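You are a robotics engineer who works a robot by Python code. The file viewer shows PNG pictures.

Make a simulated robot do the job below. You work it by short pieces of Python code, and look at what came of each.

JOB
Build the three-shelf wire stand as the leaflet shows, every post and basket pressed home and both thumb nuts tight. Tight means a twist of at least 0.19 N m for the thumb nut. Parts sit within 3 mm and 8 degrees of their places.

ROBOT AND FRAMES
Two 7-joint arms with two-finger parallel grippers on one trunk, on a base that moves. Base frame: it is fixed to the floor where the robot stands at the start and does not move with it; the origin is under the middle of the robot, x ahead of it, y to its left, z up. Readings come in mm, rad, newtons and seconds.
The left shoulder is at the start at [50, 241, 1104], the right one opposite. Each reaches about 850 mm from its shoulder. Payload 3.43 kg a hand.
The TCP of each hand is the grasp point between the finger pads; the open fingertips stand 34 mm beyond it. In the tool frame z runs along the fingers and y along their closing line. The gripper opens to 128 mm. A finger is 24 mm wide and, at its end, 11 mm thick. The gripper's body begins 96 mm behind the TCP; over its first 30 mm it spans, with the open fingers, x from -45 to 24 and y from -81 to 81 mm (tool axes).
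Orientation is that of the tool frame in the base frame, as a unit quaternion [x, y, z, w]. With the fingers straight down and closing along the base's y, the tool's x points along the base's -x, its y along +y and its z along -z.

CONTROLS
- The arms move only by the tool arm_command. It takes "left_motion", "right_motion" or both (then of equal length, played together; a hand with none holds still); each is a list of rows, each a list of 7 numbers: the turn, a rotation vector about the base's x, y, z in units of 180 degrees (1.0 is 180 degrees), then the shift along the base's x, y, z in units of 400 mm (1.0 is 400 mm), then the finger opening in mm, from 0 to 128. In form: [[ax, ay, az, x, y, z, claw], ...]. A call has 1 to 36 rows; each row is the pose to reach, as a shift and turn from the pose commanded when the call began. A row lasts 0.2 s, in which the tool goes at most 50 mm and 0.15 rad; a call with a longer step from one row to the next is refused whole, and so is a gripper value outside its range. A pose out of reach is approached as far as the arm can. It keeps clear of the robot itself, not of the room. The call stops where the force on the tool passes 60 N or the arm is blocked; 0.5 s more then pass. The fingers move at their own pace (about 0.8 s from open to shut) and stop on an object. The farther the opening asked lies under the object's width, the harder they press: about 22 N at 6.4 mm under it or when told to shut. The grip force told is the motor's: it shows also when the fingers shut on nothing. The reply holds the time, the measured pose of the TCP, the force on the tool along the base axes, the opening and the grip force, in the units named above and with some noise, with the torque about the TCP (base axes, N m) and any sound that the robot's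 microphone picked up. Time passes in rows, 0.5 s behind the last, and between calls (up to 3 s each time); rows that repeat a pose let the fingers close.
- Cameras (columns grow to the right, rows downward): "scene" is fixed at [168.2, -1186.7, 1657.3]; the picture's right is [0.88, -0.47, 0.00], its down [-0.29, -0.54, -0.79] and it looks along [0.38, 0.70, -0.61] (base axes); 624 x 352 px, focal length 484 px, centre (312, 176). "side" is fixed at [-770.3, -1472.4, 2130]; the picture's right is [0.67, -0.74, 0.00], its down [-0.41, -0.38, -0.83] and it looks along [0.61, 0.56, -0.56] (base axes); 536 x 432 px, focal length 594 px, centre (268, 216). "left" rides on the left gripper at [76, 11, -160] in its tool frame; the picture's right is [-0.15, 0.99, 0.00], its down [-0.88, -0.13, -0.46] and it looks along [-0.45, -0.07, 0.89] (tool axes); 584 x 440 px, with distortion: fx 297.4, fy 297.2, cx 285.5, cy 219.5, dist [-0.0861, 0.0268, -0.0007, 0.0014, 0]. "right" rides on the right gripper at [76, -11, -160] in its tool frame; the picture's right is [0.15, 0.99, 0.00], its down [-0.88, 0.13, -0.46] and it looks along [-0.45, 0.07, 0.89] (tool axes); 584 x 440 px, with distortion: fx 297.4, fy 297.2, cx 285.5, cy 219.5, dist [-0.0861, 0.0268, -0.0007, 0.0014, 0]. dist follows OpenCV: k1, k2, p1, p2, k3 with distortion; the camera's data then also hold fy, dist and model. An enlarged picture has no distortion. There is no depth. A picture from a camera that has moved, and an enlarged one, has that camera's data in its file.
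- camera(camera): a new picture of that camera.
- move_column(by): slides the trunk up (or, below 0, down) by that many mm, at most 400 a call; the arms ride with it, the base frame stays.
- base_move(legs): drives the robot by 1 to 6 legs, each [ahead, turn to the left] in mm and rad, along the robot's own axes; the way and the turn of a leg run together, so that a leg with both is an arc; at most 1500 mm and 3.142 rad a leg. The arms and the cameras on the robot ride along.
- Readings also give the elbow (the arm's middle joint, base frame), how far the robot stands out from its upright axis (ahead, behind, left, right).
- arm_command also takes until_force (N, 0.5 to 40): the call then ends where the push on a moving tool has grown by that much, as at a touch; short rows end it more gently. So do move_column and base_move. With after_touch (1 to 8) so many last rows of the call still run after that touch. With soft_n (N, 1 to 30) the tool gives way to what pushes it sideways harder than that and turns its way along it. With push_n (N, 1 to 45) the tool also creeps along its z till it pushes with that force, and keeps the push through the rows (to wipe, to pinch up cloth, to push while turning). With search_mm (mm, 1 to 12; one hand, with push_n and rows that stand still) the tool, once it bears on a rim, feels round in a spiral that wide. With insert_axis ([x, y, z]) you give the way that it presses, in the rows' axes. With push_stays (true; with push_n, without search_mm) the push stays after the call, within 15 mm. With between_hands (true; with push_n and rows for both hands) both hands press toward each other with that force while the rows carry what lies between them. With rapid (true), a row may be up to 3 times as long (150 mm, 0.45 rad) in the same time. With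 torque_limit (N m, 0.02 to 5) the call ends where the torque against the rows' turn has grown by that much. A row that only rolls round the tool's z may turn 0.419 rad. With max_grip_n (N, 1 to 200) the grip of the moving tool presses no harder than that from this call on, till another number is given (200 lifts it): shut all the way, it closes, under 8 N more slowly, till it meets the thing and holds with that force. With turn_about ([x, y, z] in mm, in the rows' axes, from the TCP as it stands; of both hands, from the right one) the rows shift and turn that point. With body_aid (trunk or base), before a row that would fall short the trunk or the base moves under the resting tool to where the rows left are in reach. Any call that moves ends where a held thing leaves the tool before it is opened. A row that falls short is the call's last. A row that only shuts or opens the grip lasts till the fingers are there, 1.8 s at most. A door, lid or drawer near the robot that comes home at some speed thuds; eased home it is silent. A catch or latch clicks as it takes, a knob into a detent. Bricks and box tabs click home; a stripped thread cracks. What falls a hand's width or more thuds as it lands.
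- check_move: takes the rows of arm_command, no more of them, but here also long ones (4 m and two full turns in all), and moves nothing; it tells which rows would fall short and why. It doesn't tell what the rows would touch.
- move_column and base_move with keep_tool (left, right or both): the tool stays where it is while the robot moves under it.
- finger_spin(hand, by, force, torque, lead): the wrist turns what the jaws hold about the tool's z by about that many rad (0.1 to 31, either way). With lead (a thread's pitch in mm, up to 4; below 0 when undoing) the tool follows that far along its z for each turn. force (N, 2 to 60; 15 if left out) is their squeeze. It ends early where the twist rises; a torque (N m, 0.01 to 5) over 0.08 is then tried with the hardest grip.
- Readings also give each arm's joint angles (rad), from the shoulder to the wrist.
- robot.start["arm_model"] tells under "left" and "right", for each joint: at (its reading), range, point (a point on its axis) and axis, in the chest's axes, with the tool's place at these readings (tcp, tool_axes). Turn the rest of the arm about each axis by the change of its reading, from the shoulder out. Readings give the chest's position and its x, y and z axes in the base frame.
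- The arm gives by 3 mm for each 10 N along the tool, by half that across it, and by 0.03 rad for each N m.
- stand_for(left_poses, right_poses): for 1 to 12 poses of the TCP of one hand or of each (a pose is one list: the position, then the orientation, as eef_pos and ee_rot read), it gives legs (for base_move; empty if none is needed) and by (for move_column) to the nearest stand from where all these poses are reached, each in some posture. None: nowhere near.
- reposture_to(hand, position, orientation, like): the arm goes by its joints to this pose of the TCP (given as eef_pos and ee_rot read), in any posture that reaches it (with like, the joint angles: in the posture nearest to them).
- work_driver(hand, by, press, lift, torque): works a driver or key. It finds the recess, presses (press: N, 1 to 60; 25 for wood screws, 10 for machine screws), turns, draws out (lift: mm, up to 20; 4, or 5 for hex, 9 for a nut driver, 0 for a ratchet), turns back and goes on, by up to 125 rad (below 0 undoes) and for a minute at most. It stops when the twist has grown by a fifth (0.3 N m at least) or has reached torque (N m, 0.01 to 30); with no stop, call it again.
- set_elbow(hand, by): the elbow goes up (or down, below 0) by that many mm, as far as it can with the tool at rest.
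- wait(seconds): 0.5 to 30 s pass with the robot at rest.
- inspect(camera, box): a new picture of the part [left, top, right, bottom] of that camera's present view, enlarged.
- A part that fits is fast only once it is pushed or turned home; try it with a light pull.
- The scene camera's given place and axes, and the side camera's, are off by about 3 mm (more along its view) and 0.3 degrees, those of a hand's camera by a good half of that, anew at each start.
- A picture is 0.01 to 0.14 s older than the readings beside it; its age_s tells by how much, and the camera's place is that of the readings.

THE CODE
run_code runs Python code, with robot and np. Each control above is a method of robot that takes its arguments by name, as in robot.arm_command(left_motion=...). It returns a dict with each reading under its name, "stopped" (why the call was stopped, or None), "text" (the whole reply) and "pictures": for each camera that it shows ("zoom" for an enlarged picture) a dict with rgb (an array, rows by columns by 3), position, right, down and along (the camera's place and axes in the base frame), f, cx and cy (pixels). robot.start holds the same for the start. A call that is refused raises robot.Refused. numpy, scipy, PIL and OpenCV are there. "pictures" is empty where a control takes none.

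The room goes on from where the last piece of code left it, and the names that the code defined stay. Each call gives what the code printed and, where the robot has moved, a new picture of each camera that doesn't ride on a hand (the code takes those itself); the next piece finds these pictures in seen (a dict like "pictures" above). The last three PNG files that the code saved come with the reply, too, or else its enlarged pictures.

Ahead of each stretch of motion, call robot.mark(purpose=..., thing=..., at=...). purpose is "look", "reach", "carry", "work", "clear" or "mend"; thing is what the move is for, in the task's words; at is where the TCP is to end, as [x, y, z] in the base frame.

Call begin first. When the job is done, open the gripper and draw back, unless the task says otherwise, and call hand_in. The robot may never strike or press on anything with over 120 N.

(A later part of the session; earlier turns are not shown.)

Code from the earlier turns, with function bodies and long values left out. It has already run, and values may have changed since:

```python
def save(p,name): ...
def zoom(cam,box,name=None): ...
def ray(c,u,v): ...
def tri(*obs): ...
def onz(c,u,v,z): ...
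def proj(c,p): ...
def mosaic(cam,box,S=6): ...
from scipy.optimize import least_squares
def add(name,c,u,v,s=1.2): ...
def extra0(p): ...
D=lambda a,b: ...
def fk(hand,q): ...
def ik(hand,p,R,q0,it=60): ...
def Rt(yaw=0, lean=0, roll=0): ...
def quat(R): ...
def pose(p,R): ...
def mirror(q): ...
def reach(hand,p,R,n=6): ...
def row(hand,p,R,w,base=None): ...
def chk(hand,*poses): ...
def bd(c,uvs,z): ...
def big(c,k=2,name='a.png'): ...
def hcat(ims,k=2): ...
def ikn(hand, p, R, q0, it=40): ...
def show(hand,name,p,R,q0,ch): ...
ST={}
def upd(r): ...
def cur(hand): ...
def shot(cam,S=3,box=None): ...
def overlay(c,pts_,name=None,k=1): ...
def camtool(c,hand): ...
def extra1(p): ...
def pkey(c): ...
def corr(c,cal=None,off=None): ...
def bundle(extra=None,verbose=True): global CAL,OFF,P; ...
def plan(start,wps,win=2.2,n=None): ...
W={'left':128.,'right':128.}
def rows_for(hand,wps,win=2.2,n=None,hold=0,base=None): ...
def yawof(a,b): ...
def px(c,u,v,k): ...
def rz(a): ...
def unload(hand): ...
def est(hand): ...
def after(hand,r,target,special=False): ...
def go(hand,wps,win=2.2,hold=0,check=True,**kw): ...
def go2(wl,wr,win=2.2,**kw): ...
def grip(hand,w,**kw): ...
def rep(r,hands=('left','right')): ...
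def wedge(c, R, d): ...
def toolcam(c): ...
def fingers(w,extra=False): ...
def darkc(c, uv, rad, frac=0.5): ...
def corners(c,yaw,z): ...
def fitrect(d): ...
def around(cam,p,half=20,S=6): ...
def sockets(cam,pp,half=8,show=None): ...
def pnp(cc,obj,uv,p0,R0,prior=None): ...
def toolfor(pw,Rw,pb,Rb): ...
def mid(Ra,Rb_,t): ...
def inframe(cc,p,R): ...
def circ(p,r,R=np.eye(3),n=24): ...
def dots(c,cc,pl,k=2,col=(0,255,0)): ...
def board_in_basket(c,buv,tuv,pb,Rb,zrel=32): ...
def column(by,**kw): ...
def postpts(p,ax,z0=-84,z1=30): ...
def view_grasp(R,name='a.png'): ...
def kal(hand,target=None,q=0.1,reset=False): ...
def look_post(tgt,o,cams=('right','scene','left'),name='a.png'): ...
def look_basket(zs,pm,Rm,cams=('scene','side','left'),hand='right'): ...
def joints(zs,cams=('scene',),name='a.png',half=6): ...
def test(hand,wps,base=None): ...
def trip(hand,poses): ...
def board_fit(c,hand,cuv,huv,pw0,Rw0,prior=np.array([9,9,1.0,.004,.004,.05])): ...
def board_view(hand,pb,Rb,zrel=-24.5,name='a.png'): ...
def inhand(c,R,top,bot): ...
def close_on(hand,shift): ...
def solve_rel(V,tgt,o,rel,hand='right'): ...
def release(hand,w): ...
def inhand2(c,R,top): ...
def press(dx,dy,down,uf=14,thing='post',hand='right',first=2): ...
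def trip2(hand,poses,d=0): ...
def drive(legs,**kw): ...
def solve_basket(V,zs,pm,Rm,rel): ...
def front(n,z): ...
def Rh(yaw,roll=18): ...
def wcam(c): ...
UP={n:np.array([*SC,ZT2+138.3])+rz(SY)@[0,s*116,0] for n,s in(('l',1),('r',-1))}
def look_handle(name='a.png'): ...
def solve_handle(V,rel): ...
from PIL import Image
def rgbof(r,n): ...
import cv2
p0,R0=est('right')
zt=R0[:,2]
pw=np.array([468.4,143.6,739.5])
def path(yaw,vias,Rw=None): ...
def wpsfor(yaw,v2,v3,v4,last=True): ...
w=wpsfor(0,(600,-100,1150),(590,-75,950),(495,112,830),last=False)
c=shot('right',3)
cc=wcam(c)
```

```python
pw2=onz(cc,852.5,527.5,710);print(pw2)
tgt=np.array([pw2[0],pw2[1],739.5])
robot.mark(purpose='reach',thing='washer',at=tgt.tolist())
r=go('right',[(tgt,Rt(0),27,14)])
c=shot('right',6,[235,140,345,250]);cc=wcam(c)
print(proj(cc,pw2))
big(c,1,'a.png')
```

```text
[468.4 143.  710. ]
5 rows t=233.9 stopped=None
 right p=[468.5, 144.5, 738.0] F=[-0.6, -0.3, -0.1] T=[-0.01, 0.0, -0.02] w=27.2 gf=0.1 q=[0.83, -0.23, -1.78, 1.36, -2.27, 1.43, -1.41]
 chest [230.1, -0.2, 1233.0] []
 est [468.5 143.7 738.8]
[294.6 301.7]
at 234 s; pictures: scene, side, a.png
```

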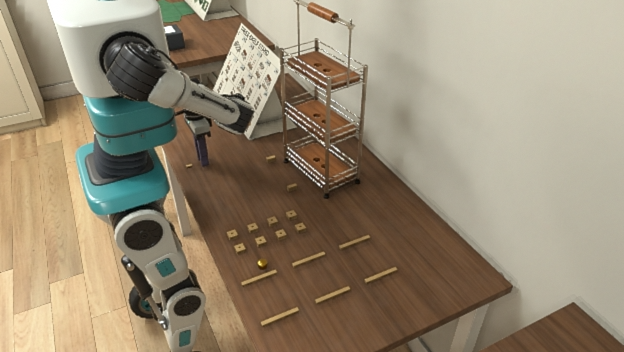

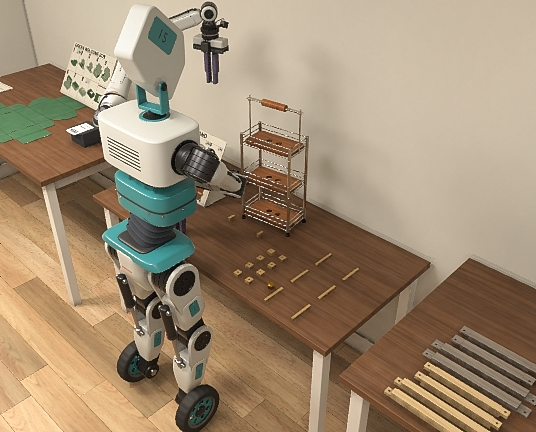

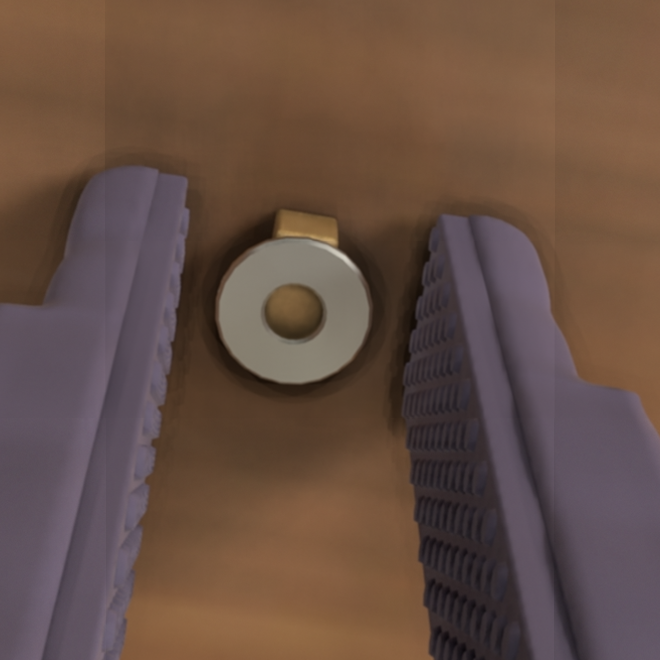

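```python
r=grip('right',0,max_grip_n=10)
c=shot('right',6,[235,140,345,250]);cc=wcam(c)
big(c,1,'a.png')
```

```text
t=235.3 stopped=None
 right p=[468.9, 144.0, 738.0] F=[0.7, -0.2, 0.4] T=[0.01, -0.02, 0.02] w=17.4 gf=8.6 q=[0.84, -0.23, -1.78, 1.36, -2.27, 1.43, -1.41]
 chest [230.1, -0.2, 1233.0] ['left_mean force: [-0.26, 0.08, -0.23]', 'right_mean force: [-0.08, -0.12, -0.06]']
at 235 s; pictures: scene, side, a.png
```

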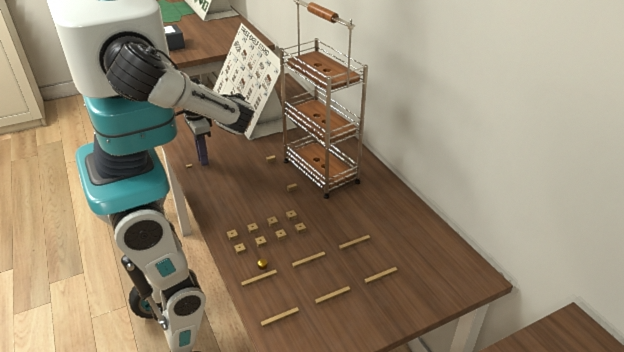

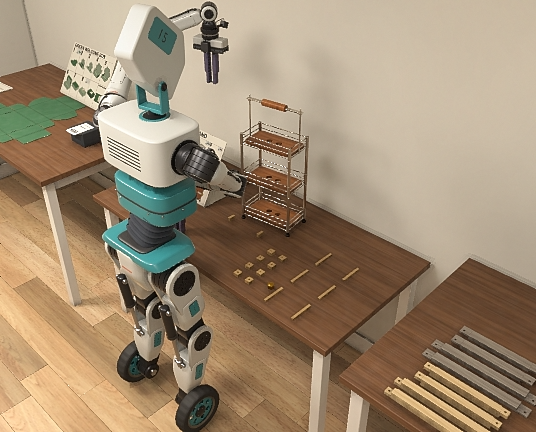

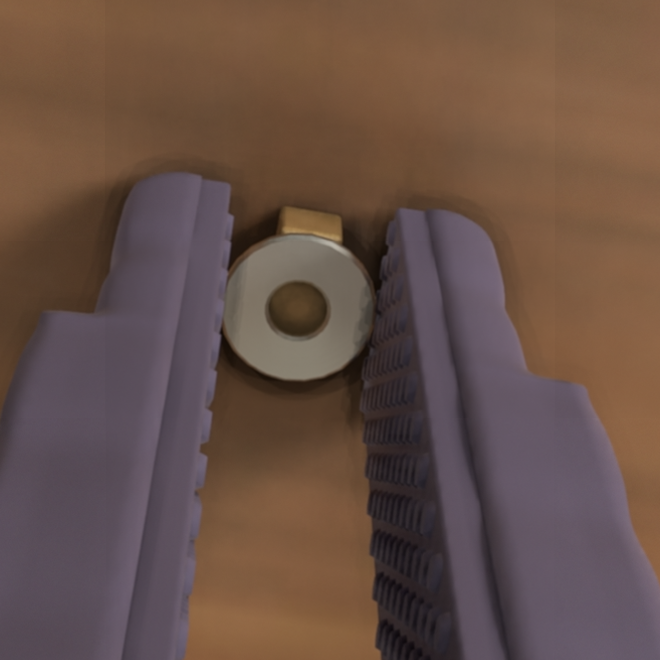

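```python
D_=48.
RR=Rt(-123);RL=Rt(224)
pr0,_=est('right')
wr=[(pr0+[0,0,30],Rt(0),0,20),(np.array([495,112,830.]),Rt(0),0,45),(np.array([585,-65,960.]),Rt(-25),0,49),(np.array([615,-150,1150.]),Rt(-70),0,49),(np.array([670,-195,1290.]),Rt(-105),0,49),(np.array([803.8-D_,-199.7,1298.]),RR,0,35)]
test('right',wr)
wl=[(np.array([775.2-D_,30.5,1298.]),RL,0,25)]
test('left',wl)
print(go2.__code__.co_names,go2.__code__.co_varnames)
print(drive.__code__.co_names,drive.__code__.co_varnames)
print(ST['stands out'])
```

```text
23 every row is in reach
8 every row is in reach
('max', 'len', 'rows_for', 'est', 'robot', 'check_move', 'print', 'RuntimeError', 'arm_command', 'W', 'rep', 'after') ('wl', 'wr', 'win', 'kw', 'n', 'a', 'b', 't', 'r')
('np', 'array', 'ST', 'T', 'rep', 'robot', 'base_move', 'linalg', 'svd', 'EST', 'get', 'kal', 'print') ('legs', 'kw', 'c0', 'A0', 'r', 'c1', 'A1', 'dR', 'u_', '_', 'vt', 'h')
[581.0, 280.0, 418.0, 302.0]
at 235 s; pictures: scene, side
```

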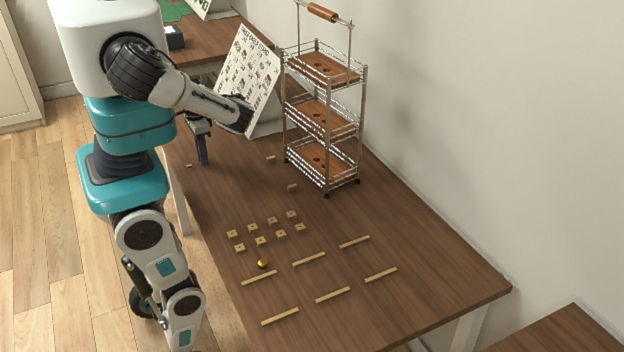

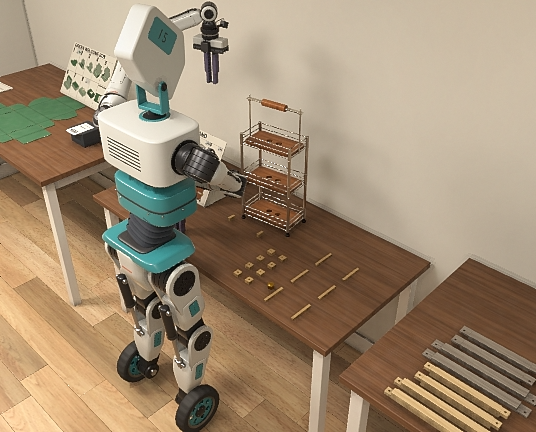

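```python
robot.mark(purpose='carry',thing='washers',at=[803.8,-199.7,1262])
r=go2(wl,wr)
cl=shot('left',6,[230,130,340,240]);cr=shot('right',6,[235,140,345,250])
Image.fromarray(np.hstack([cl['rgb'],cr['rgb']])).save('a.png')
```

```text
23 rows t=240.4 stopped=None
 left p=[727.6, 30.4, 1297.2] F=[0.6, -0.4, 0.1] T=[0.01, 0.0, 0.01] w=17.4 gf=8.5 q=[2.27, -0.0, -1.83, 0.79, 2.24, -1.9, -1.57]
 right p=[755.4, -201.6, 1297.9] F=[-1.1, 0.0, -0.8] T=[0.02, -0.02, 0.0] w=17.4 gf=8.5 q=[2.28, 0.36, -1.91, 0.93, -1.0, 1.92, -0.44]
 chest [230.1, -0.2, 1233.0] []
at 240 s; pictures: scene, side, a.png
```

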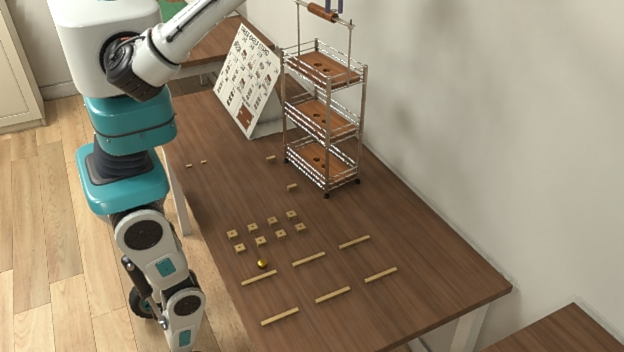

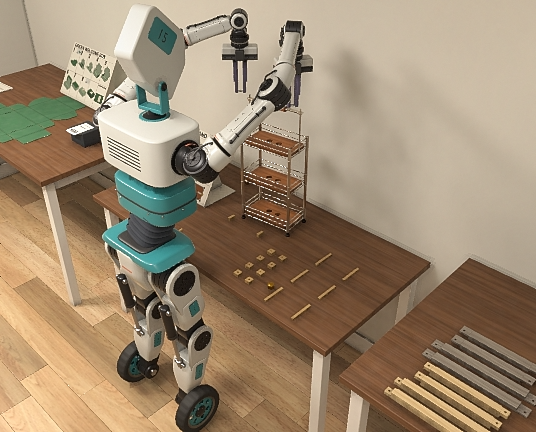

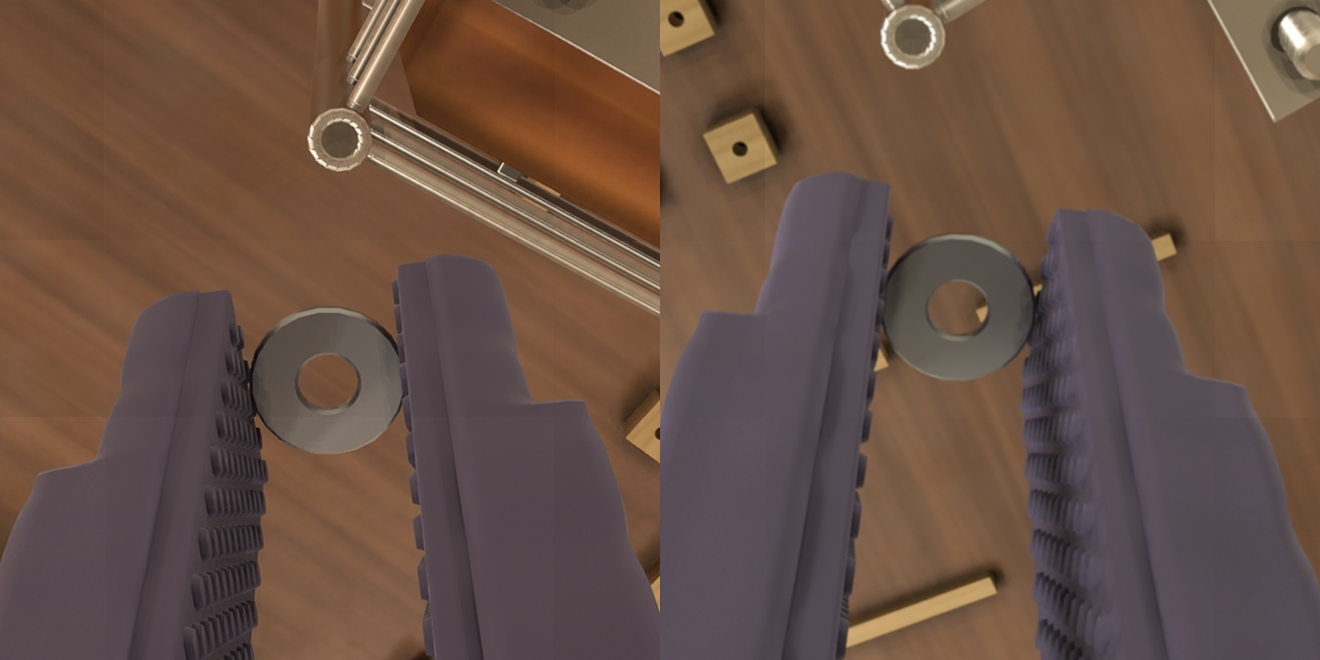

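```python
robot.mark(purpose='carry',thing='washers',at=[803.8,-199.7,1298])
r=drive([[48,0]])
print(ST['robot x, y, heading'])
cl=shot('left',6,[230,100,340,210]);cr=shot('right',6,[235,100,345,210])
Image.fromarray(np.hstack([cl['rgb'],cr['rgb']])).save('a.png')
print(proj(wcam(cl),UP['l']),proj(wcam(cr),UP['r']))
```

```text
t=241.8 stopped=None
 left p=[773.9, 29.8, 1298.9] F=[-0.5, -0.2, 0.4] T=[0.02, -0.01, 0.03] w=17.4 gf=7.9 q=[2.27, -0.0, -1.83, 0.79, 2.24, -1.9, -1.57]
 right p=[802.0, -201.1, 1298.3] F=[0.3, -0.6, -0.5] T=[0.0, 0.01, 0.01] w=17.4 gf=8.2 q=[2.28, 0.36, -1.91, 0.93, -1.0, 1.92, -0.44]
 chest [278.0, -1.0, 1232.1] []
[278.9, 3.3, 0.004]
[278.9, 3.3, 0.004]
[324.8 473.1] [305.2 446.7]
at 242 s; pictures: scene, side, a.png
```

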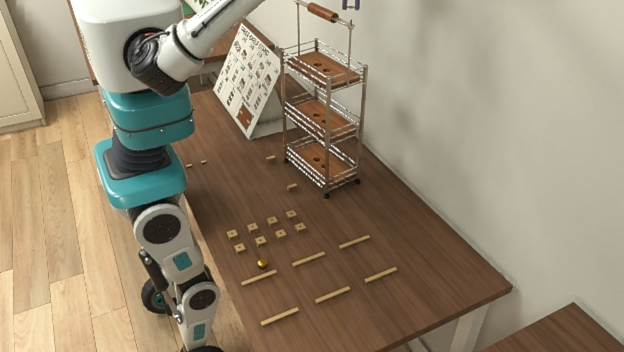

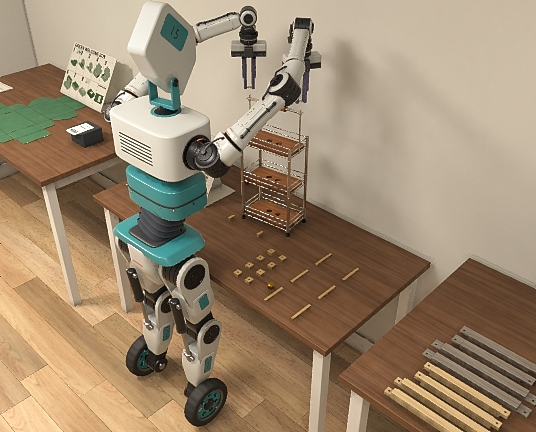

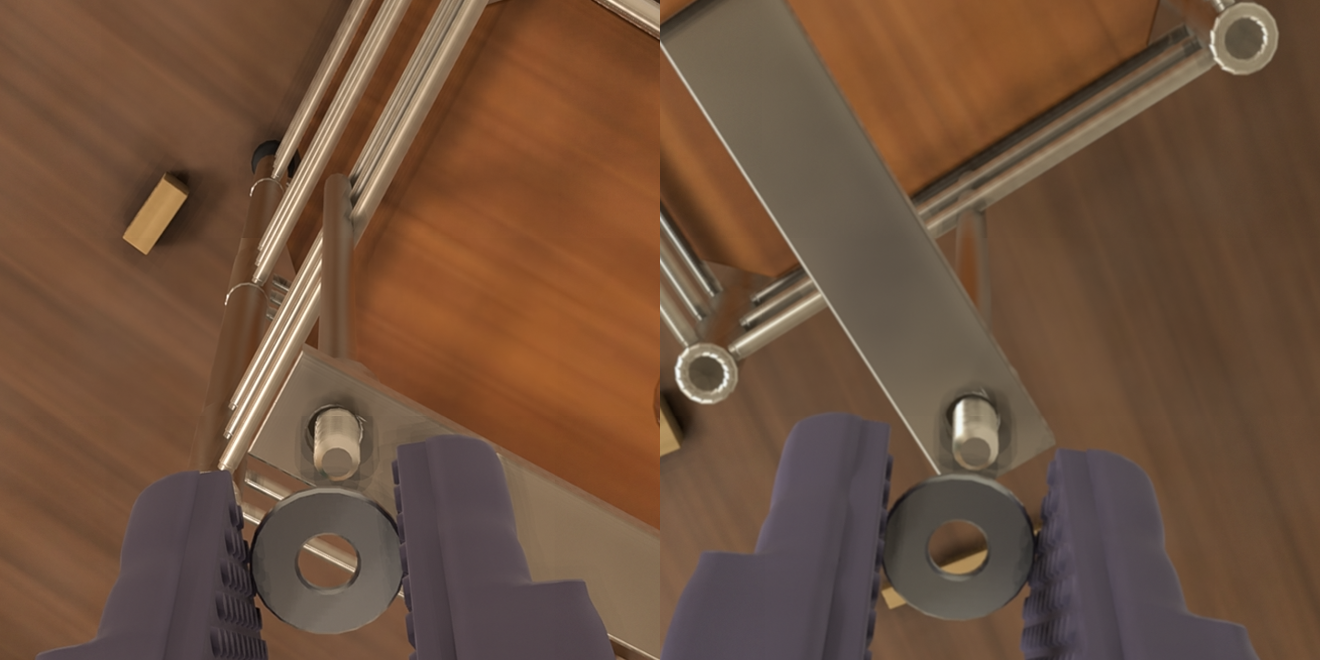

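```python
sr=mosaic('scene',[334,0,370,36],6)
sl=mosaic('side',[232,74,268,110],6)
sr2=mosaic('side',[286,86,322,122],6)
print(sr['rgb'].shape,sl['rgb'].shape)
Image.fromarray(np.hstack([cv2.resize(x['rgb'],None,fx=3,fy=3,interpolation=cv2.INTER_CUBIC) for x in (sr,sl,sr2)])).save('a.png')
```

```text
(216, 216, 3) (216, 216, 3)
at 242 s; pictures: a.png
```

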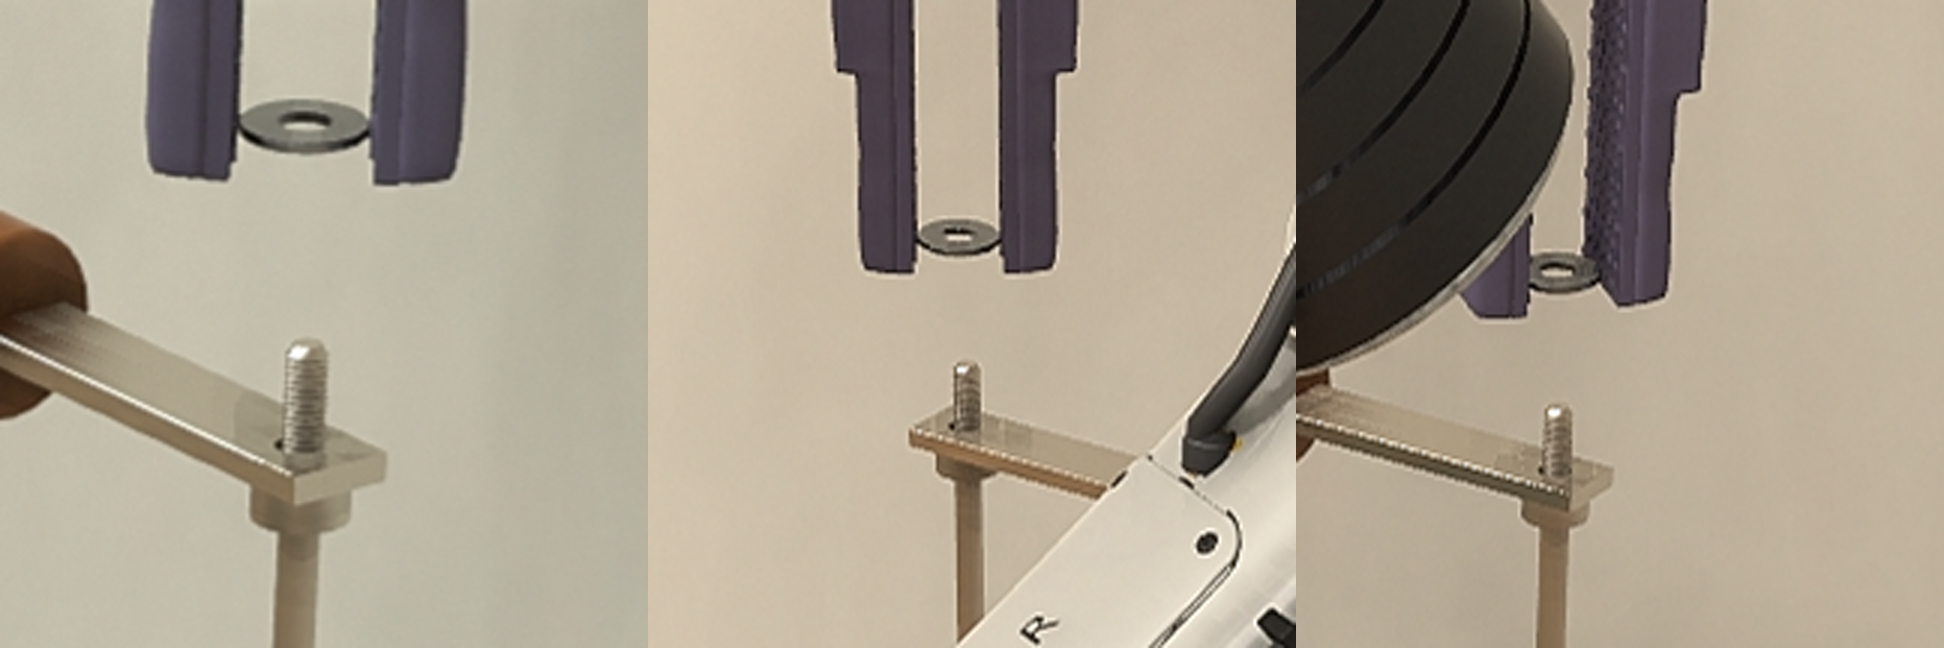

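```python
def reloff(hand,ch,wpx,spx,fixed,S0,depth,k=3):
    cc=wcam(ch);p,R=est(hand)
    Wp=onz(cc,wpx[0],wpx[1],p[2]-depth)
    def res(d):
        o=list((proj(cc,Wp-d)-np.array(spx))/8.0)
        for c,w,s in fixed:
            cf=corr(c)
            e=(proj(cf,S0+d)-proj(cf,S0))-(np.array(w,float)-np.array(s,float))/k
            o+=list(e/2.0)
        return o
    s=least_squares(res,[0,0,20.])
    print(hand,'d',s.x.round(2),'res',np.round(s.fun,2),'held in tool',(R.T@(Wp-p)).round(2),'stud',(Wp-s.x).round(1))
    return s.x
dR=reloff('right',cr,(298.5,548.5),(316.5,452),[(sr,(305.5,120),(307.5,342)),(sr2,(261,268),(261.5,406))],UP['r'],28.5)
dL=reloff('left',cl,(328,561),(337.5,461),[(sl,(310.5,233),(318.5,364))],UP['l'],29.6)
```

```text
right d [-2.4 -0.4 30.5] res [-0.2 -0.1 -0.1 -0.1 -0.1  0.2] held in tool [-0.5 -0.1 28.5] stud [ 804.5 -201.2 1238.9]
left d [-2.  -0.1 30. ] res [-0.  0. -0. -0.] held in tool [ 0.4  0.6 29.6] stud [ 777.    29.9 1238.6]
at 242 s; pictures: none, as the robot has not moved
```

```python
pl,RL_=est('left');pr,RR_=est('right')
tl=pl-dL+[0,0,3.8];tr=pr-dR+[0,0,3.8]
robot.mark(purpose='carry',thing='washers',at=tr.tolist())
r=go2([(tl,RL,0,10)],[(tr,RR,0,10)])
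def looks():
    global cl,cr,sr,sl,sr2
    cl=shot('left',6,[255,165,315,225]);cr=shot('right',6,[255,160,315,220])
    sr=mosaic('scene',[340,6,364,30],6)
    sl=mosaic('side',[238,84,262,108],6)
    sr2=mosaic('side',[289,96,313,120],6)
    top=np.hstack([cv2.resize(x['rgb'],None,fx=2,fy=2,interpolation=cv2.INTER_CUBIC) for x in (cl,cr)])
    bot=np.hstack([cv2.resize(x['rgb'],None,fx=3,fy=3,interpolation=cv2.INTER_CUBIC) for x in (sl,sr,sr2)])
    o=np.zeros((top.shape[0]+bot.shape[0],max(top.shape[1],bot.shape[1]),3),np.uint8)
    o[:top.shape[0],:top.shape[1]]=top;o[top.shape[0]:,:bot.shape[1]]=bot
    print(top.shape,bot.shape)
    Image.fromarray(o).save('a.png')
looks()
```

```text
5 rows t=243.1 stopped=None
 left p=[777.6, 30.1, 1273.7] F=[-0.5, 0.4, 0.7] T=[0.02, -0.02, -0.02] w=17.4 gf=9.0 q=[2.24, 0.04, -1.82, 0.89, 2.22, -1.83, -1.53]
 right p=[805.9, -199.2, 1273.5] F=[0.2, 0.5, -0.9] T=[-0.03, -0.01, 0.0] w=17.4 gf=7.6 q=[2.26, 0.4, -1.91, 1.01, -1.01, 1.86, -0.41]
 chest [279.7, 1.1, 1233.1] []
(720, 1440, 3) (432, 1296, 3)
at 243 s; pictures: scene, side, a.png
```

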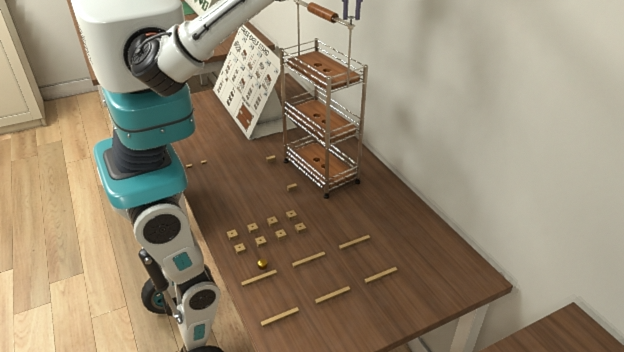

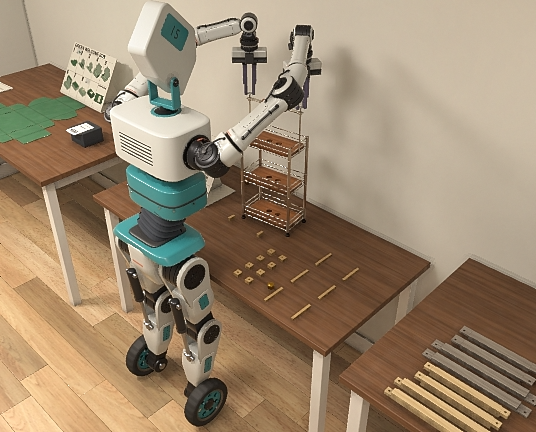

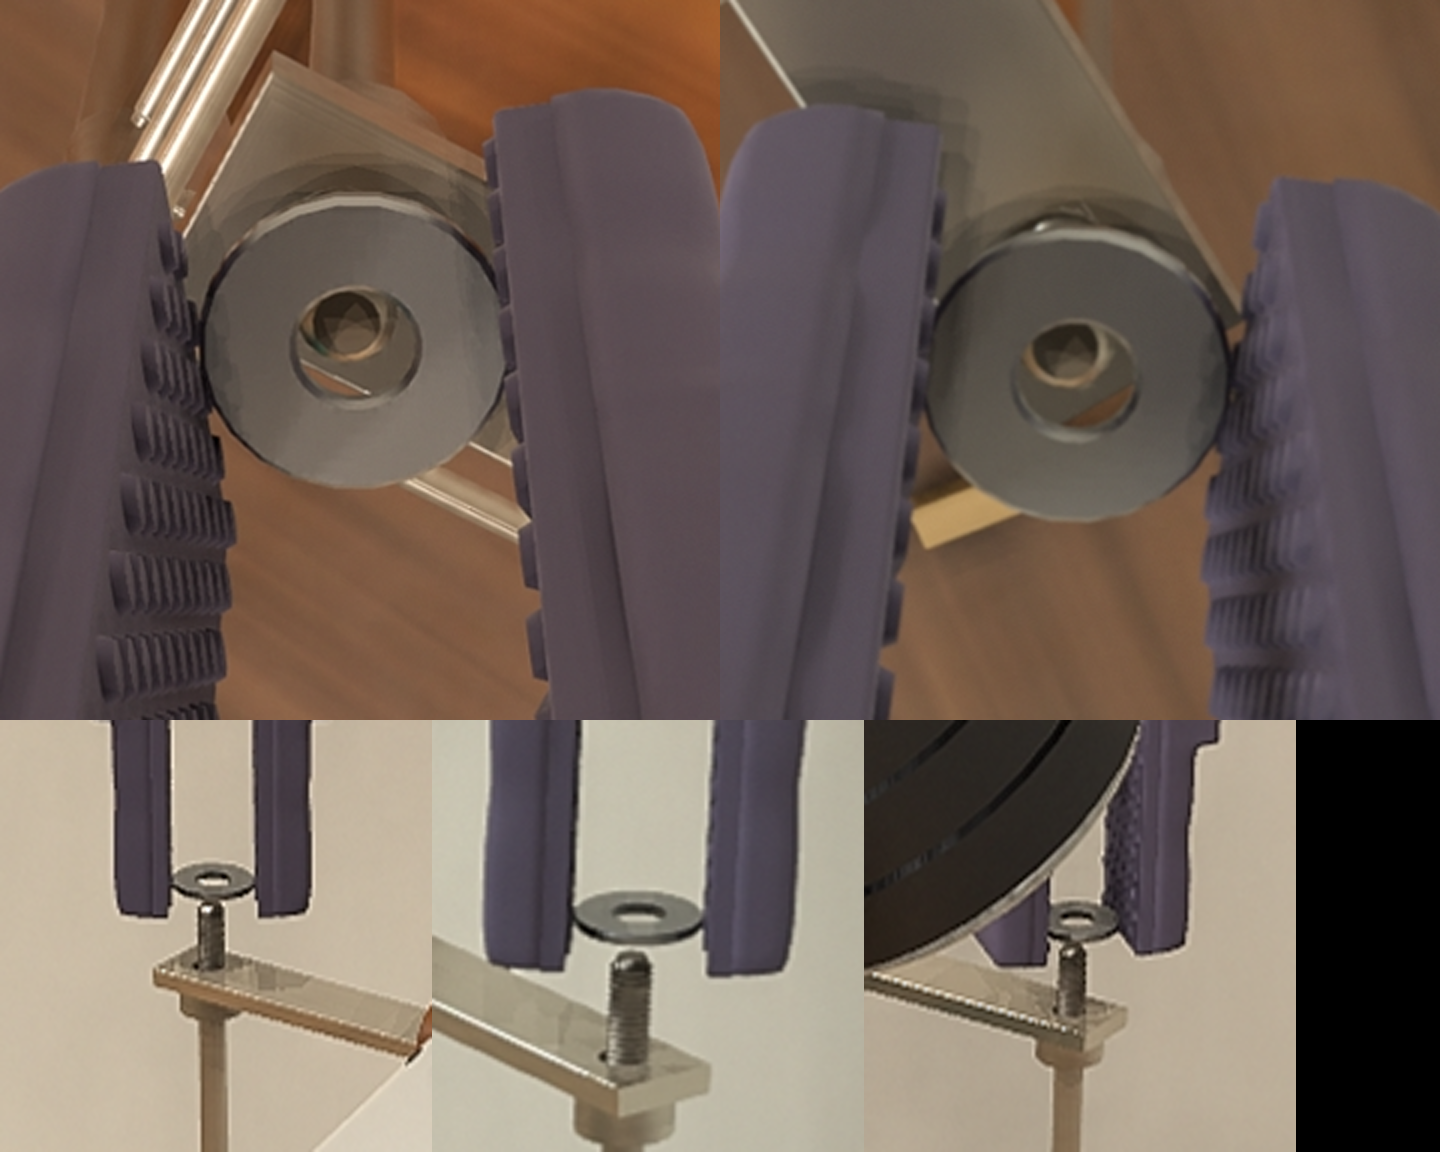

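```python
dR=reloff('right',cr,(178,190),(172,176),[(sr,(207,194),(199.5,233)),(sr2,(218,197),(208,225))],UP['r'],28.5)
dL=reloff('left',cl,(178,174),(173.5,160),[(sl,(212,158),(211,185))],UP['l'],29.6)
print(est('left')[0],est('right')[0])
```

```text
right d [ 1.  -0.3  5.4] res [-0.3 -0.2  0.3 -0.2 -0.8  0.4] held in tool [-0.7 -0.1 28.5] stud [ 803.8 -200.4 1238.4]
left d [ 0.7 -0.   5.9] res [ 0.1 -0.   0.2  0. ] held in tool [ 0.1  0.5 29.6] stud [ 776.5   29.7 1237.3]
[ 776.9   30.  1272.7] [ 805.3 -200.1 1272.2]
at 243 s; pictures: none, as the robot has not moved
```

```python
pl,_=est('left');pr,_=est('right')
l1=pl+[-dL[0],-dL[1],-2];r1=pr+[-dR[0],-dR[1],-2]
l2=pl-dL+[0,0,-7.5];r2=pr-dR+[0,0,-7.0]
robot.mark(purpose='carry',thing='washers',at=r2.tolist())
r=go2([(l1,RL,0,2),(l2,RL,0,4)],[(r1,RR,0,2),(r2,RR,0,4)],win=1.0,until_force=4)
looks()
```

```text
5 rows t=244.4 stopped=None
 left p=[776.5, 28.9, 1259.7] F=[0.4, -0.9, 0.2] T=[0.02, -0.03, -0.02] w=17.4 gf=9.0 q=[2.22, 0.06, -1.82, 0.94, 2.21, -1.8, -1.5]
 right p=[805.2, -199.5, 1261.1] F=[0.5, 0.1, 0.2] T=[0.01, -0.03, 0.02] w=17.4 gf=7.8 q=[2.25, 0.42, -1.91, 1.06, -1.02, 1.83, -0.39]
 chest [279.7, 1.0, 1233.1] []
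(720, 1440, 3) (432, 1296, 3)
at 244 s; pictures: scene, side, a.png
```

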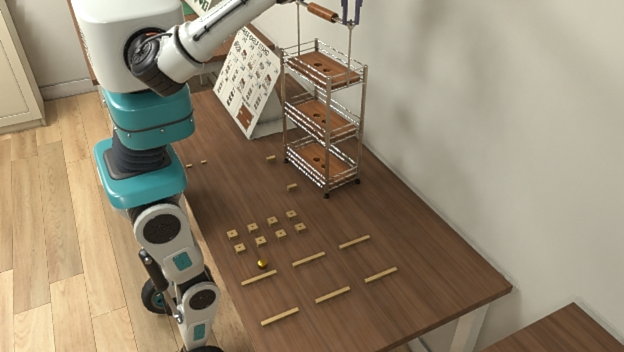

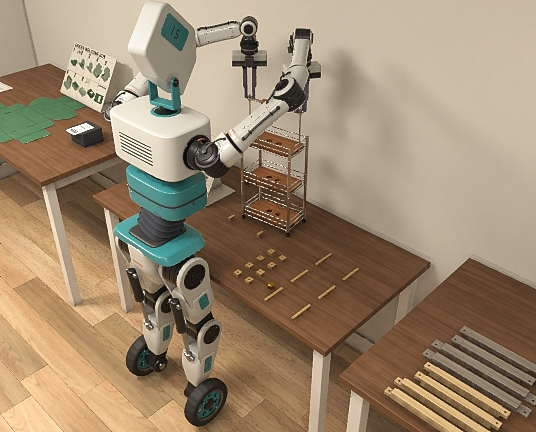

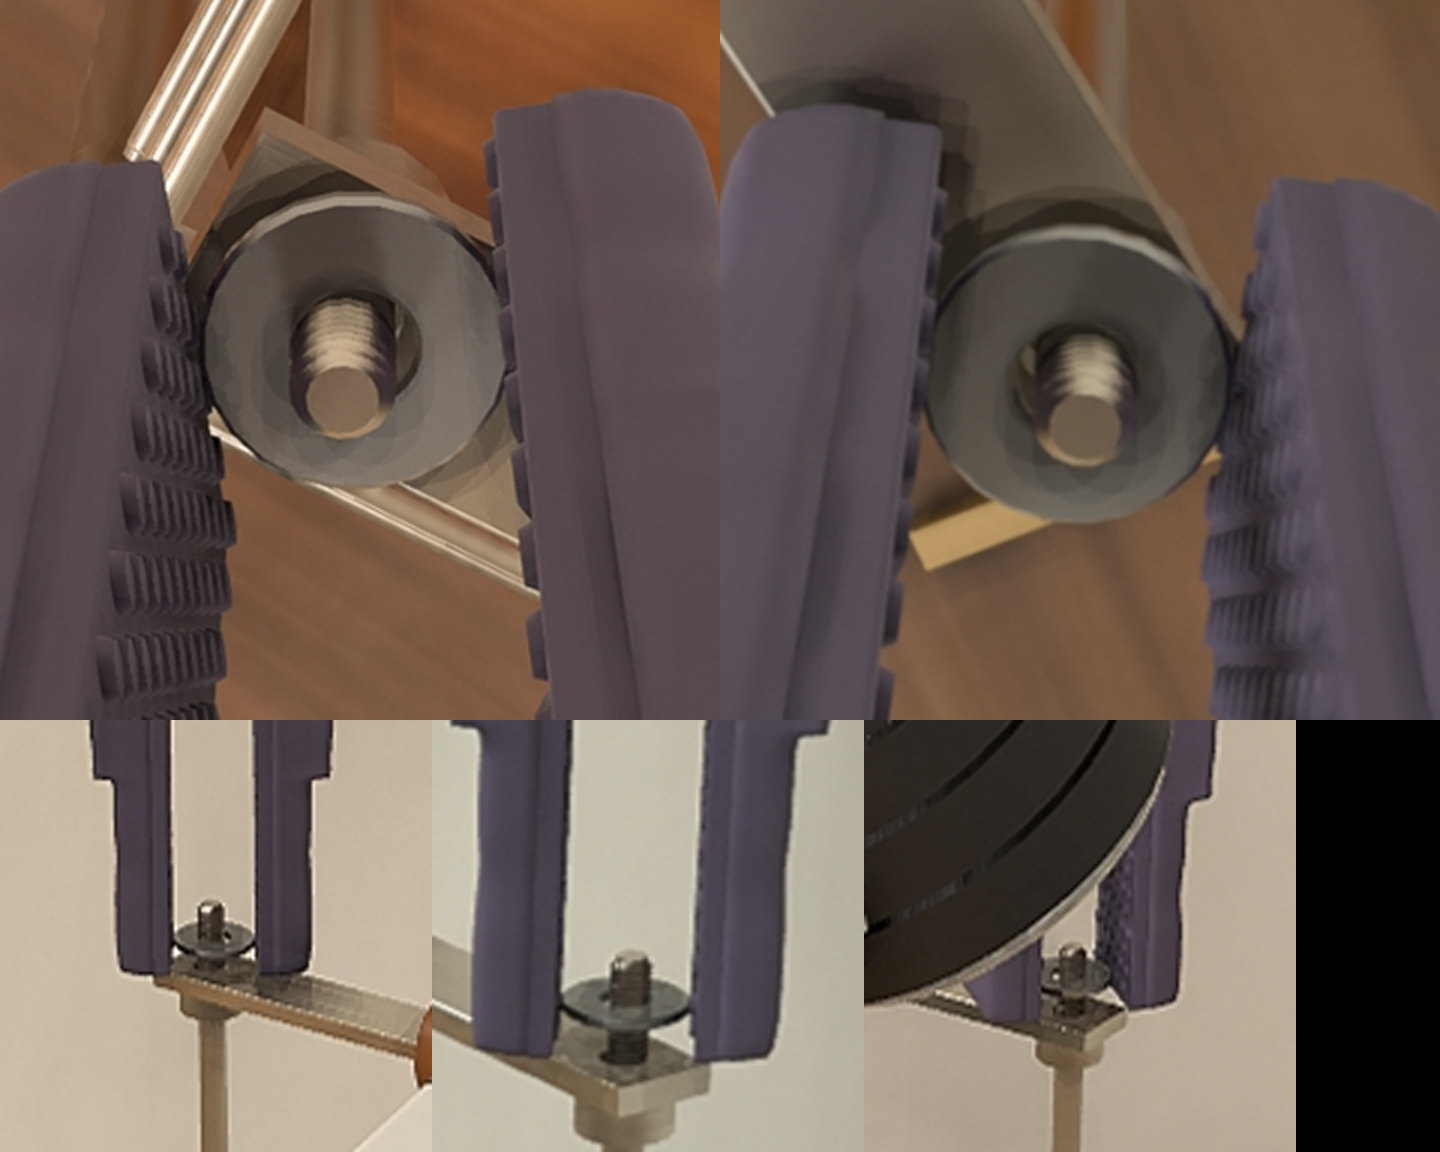

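```python
robot.mark(purpose='clear',thing='washers',at=est('right')[0].tolist())
r=robot.arm_command(left_motion=[[0,0,0,0,0,0,36]],right_motion=[[0,0,0,0,0,0,36]],max_grip_n=200)
W['left']=W['right']=36.
rep(r)
print(r['text'][-600:])
looks()
nR=np.array([459,-369.3,717.]);nL=np.array([934,206,717.])
for cam in ['left','right']:
    c=robot.camera(camera=cam)['pictures'][cam]
    print(cam,proj(c,nR),proj(c,nL))
    Image.fromarray(c['rgb']).save(cam+'.png')
```

```text
t=245.3 stopped=None
 left p=[776.6, 29.0, 1259.7] F=[-0.1, 0.1, 0.4] T=[-0.03, -0.01, 0.0] w=36.6 gf=0.1 q=[2.22, 0.06, -1.82, 0.94, 2.21, -1.8, -1.5]
 right p=[805.2, -199.5, 1261.0] F=[-0.5, 0.2, 0.4] T=[0.05, -0.02, 0.01] w=36.4 gf=0.1 q=[2.25, 0.42, -1.91, 1.06, -1.02, 1.83, -0.39]
 chest [279.6, 1.1, 1233.1] ['left_mean force: [0.03, -0.01, -0.39]', 'right_mean force: [-0.1, -0.26, -0.19]']
4]
right_mean force: [-0.1, -0.26, -0.19]
right_torque: [0.05, -0.02, 0.01]
right_gripper_width: 36.4
right_gripper_force: 0.1
right_joint angles: [2.246, 0.419, -1.909, 1.063, -1.016, 1.833, -0.386]
right_elbow: [560.2, -349.5, 1410.3]
left joints allow a turn about the tool's z of: [1.571, -4.712]
right joints allow a turn about the tool's z of: [3.491, -2.618]
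trunk travel left (down, up): [-404.0, -3.0]
robot x, y, heading: [279.1, 3.3, 0.004]
stands out: [593.0, 280.0, 311.0, 421.0]
chest position: [279.6, 1.1, 1233.1]
chest axes: [[1.0, -0.0001, 0.0], [0.0001, 1.0, 0.0], [0.0, 0.0, 1.0]]
(720, 1440, 3) (432, 1296, 3)
left [334.1 282.3] [259.1 -23.9]
right [194.9 224.4] [ 255.4 -178.6]
at 245 s; pictures: scene, side, a.png, left.png, right.png
```

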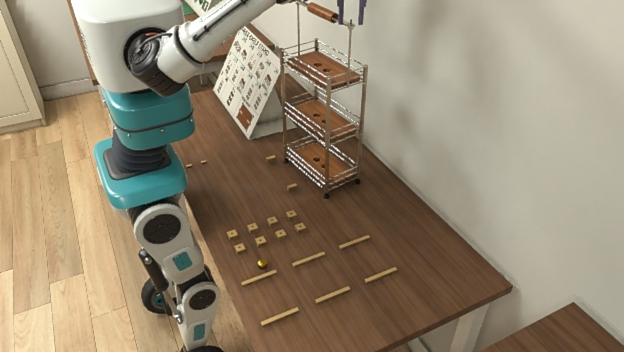

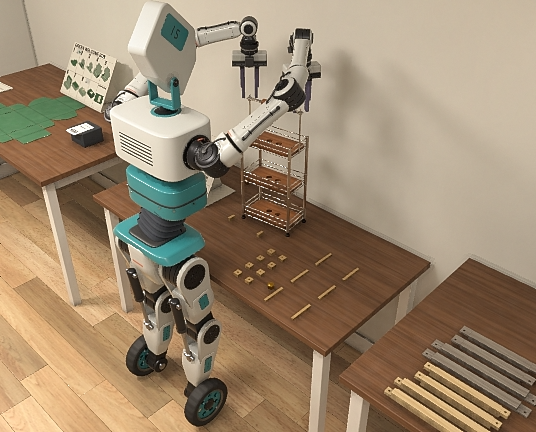

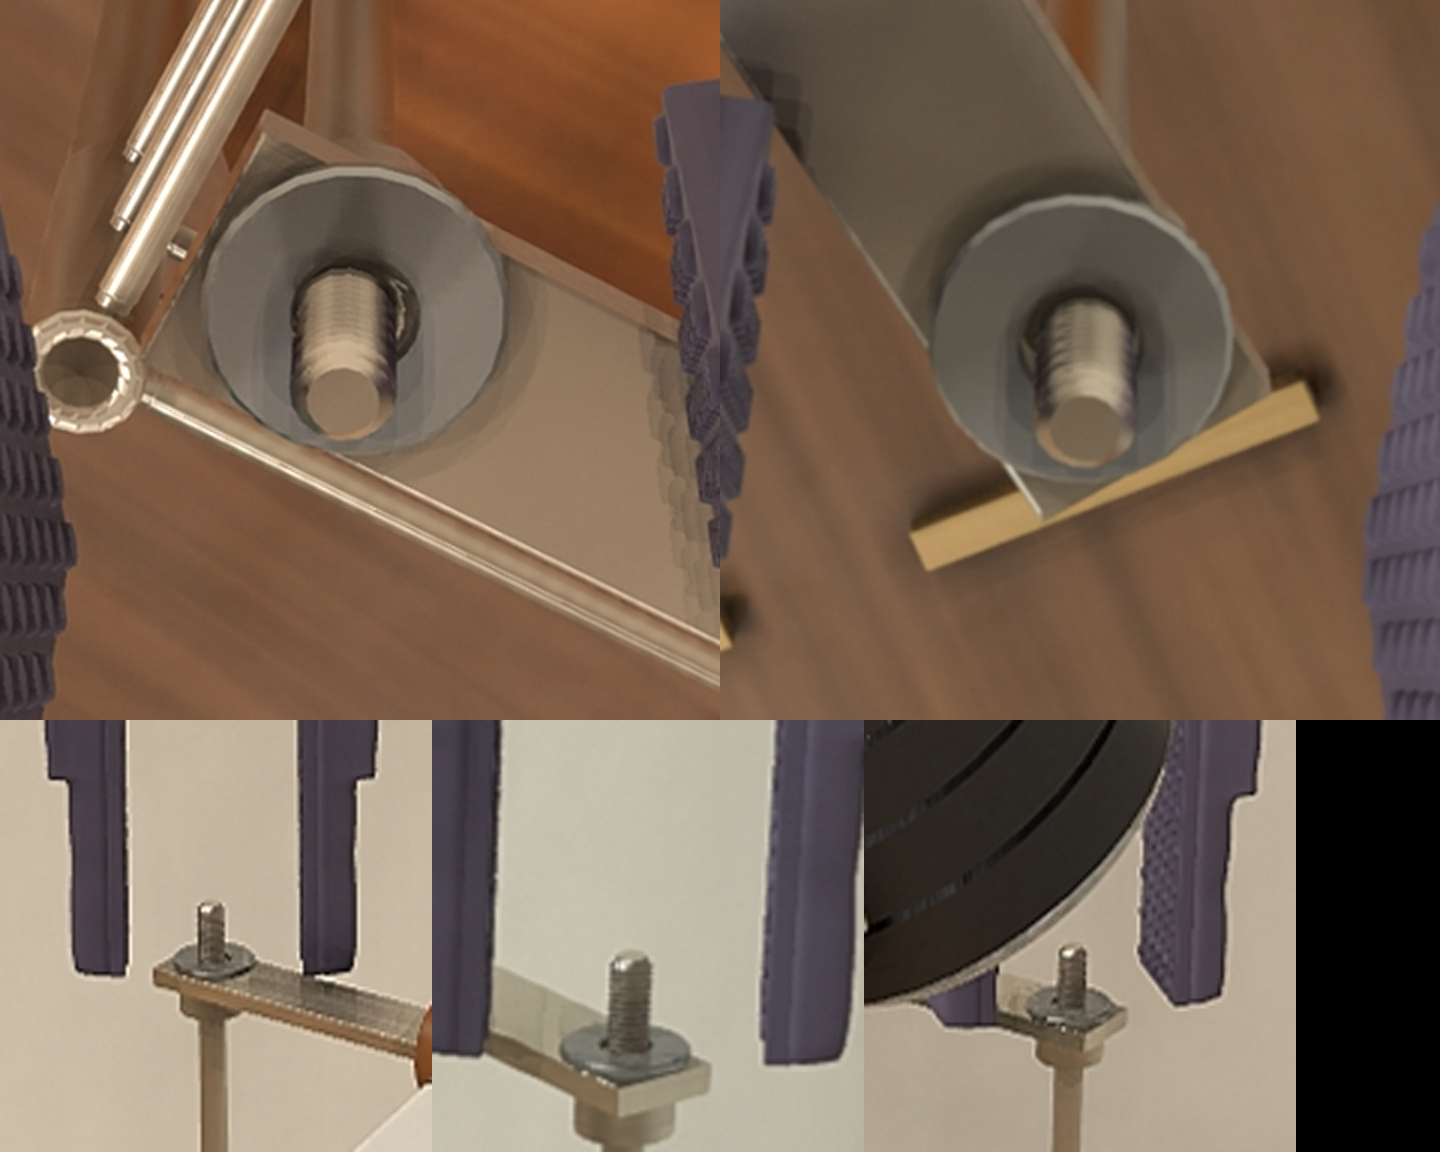

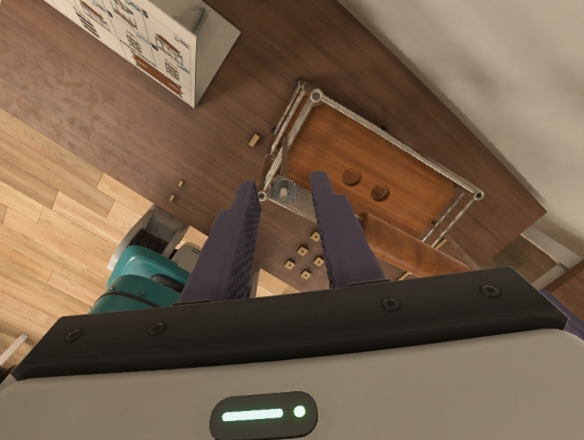

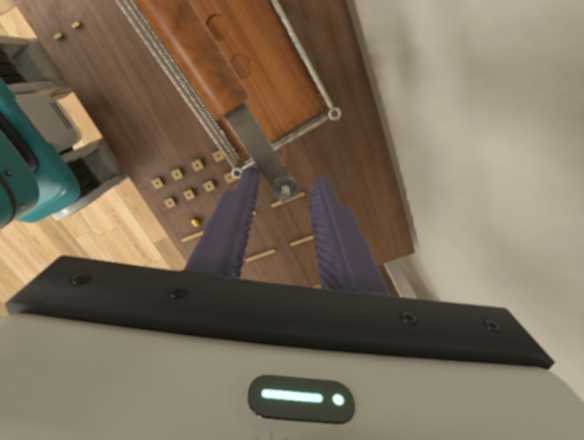

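```python
a=around('scene',nR-[0,0,8],half=12,S=6);b=around('side',nR-[0,0,8],half=12,S=6);c=shot('right',6,[183,211,207,235])
d=mosaic('scene',[232,84,272,124],6)
Image.fromarray(np.hstack([cv2.resize(x['rgb'],(480,480),interpolation=cv2.INTER_CUBIC) for x in (a,b,c,d)])).save('a.png')
q=lambda p,R:list(p)+list(quat(R))
for yaw in [180,270]:
    print(robot.stand_for(left_poses=[q([934,206,737],Rt(yaw)),q([934,206,800],Rt(yaw)),q([776,30,1290],Rt(yaw)),q([776,30,1255],Rt(yaw))])['text'])
```

```text
legs: None
by: None
legs: None
by: None
at 245 s; pictures: scene, side, a.png
```

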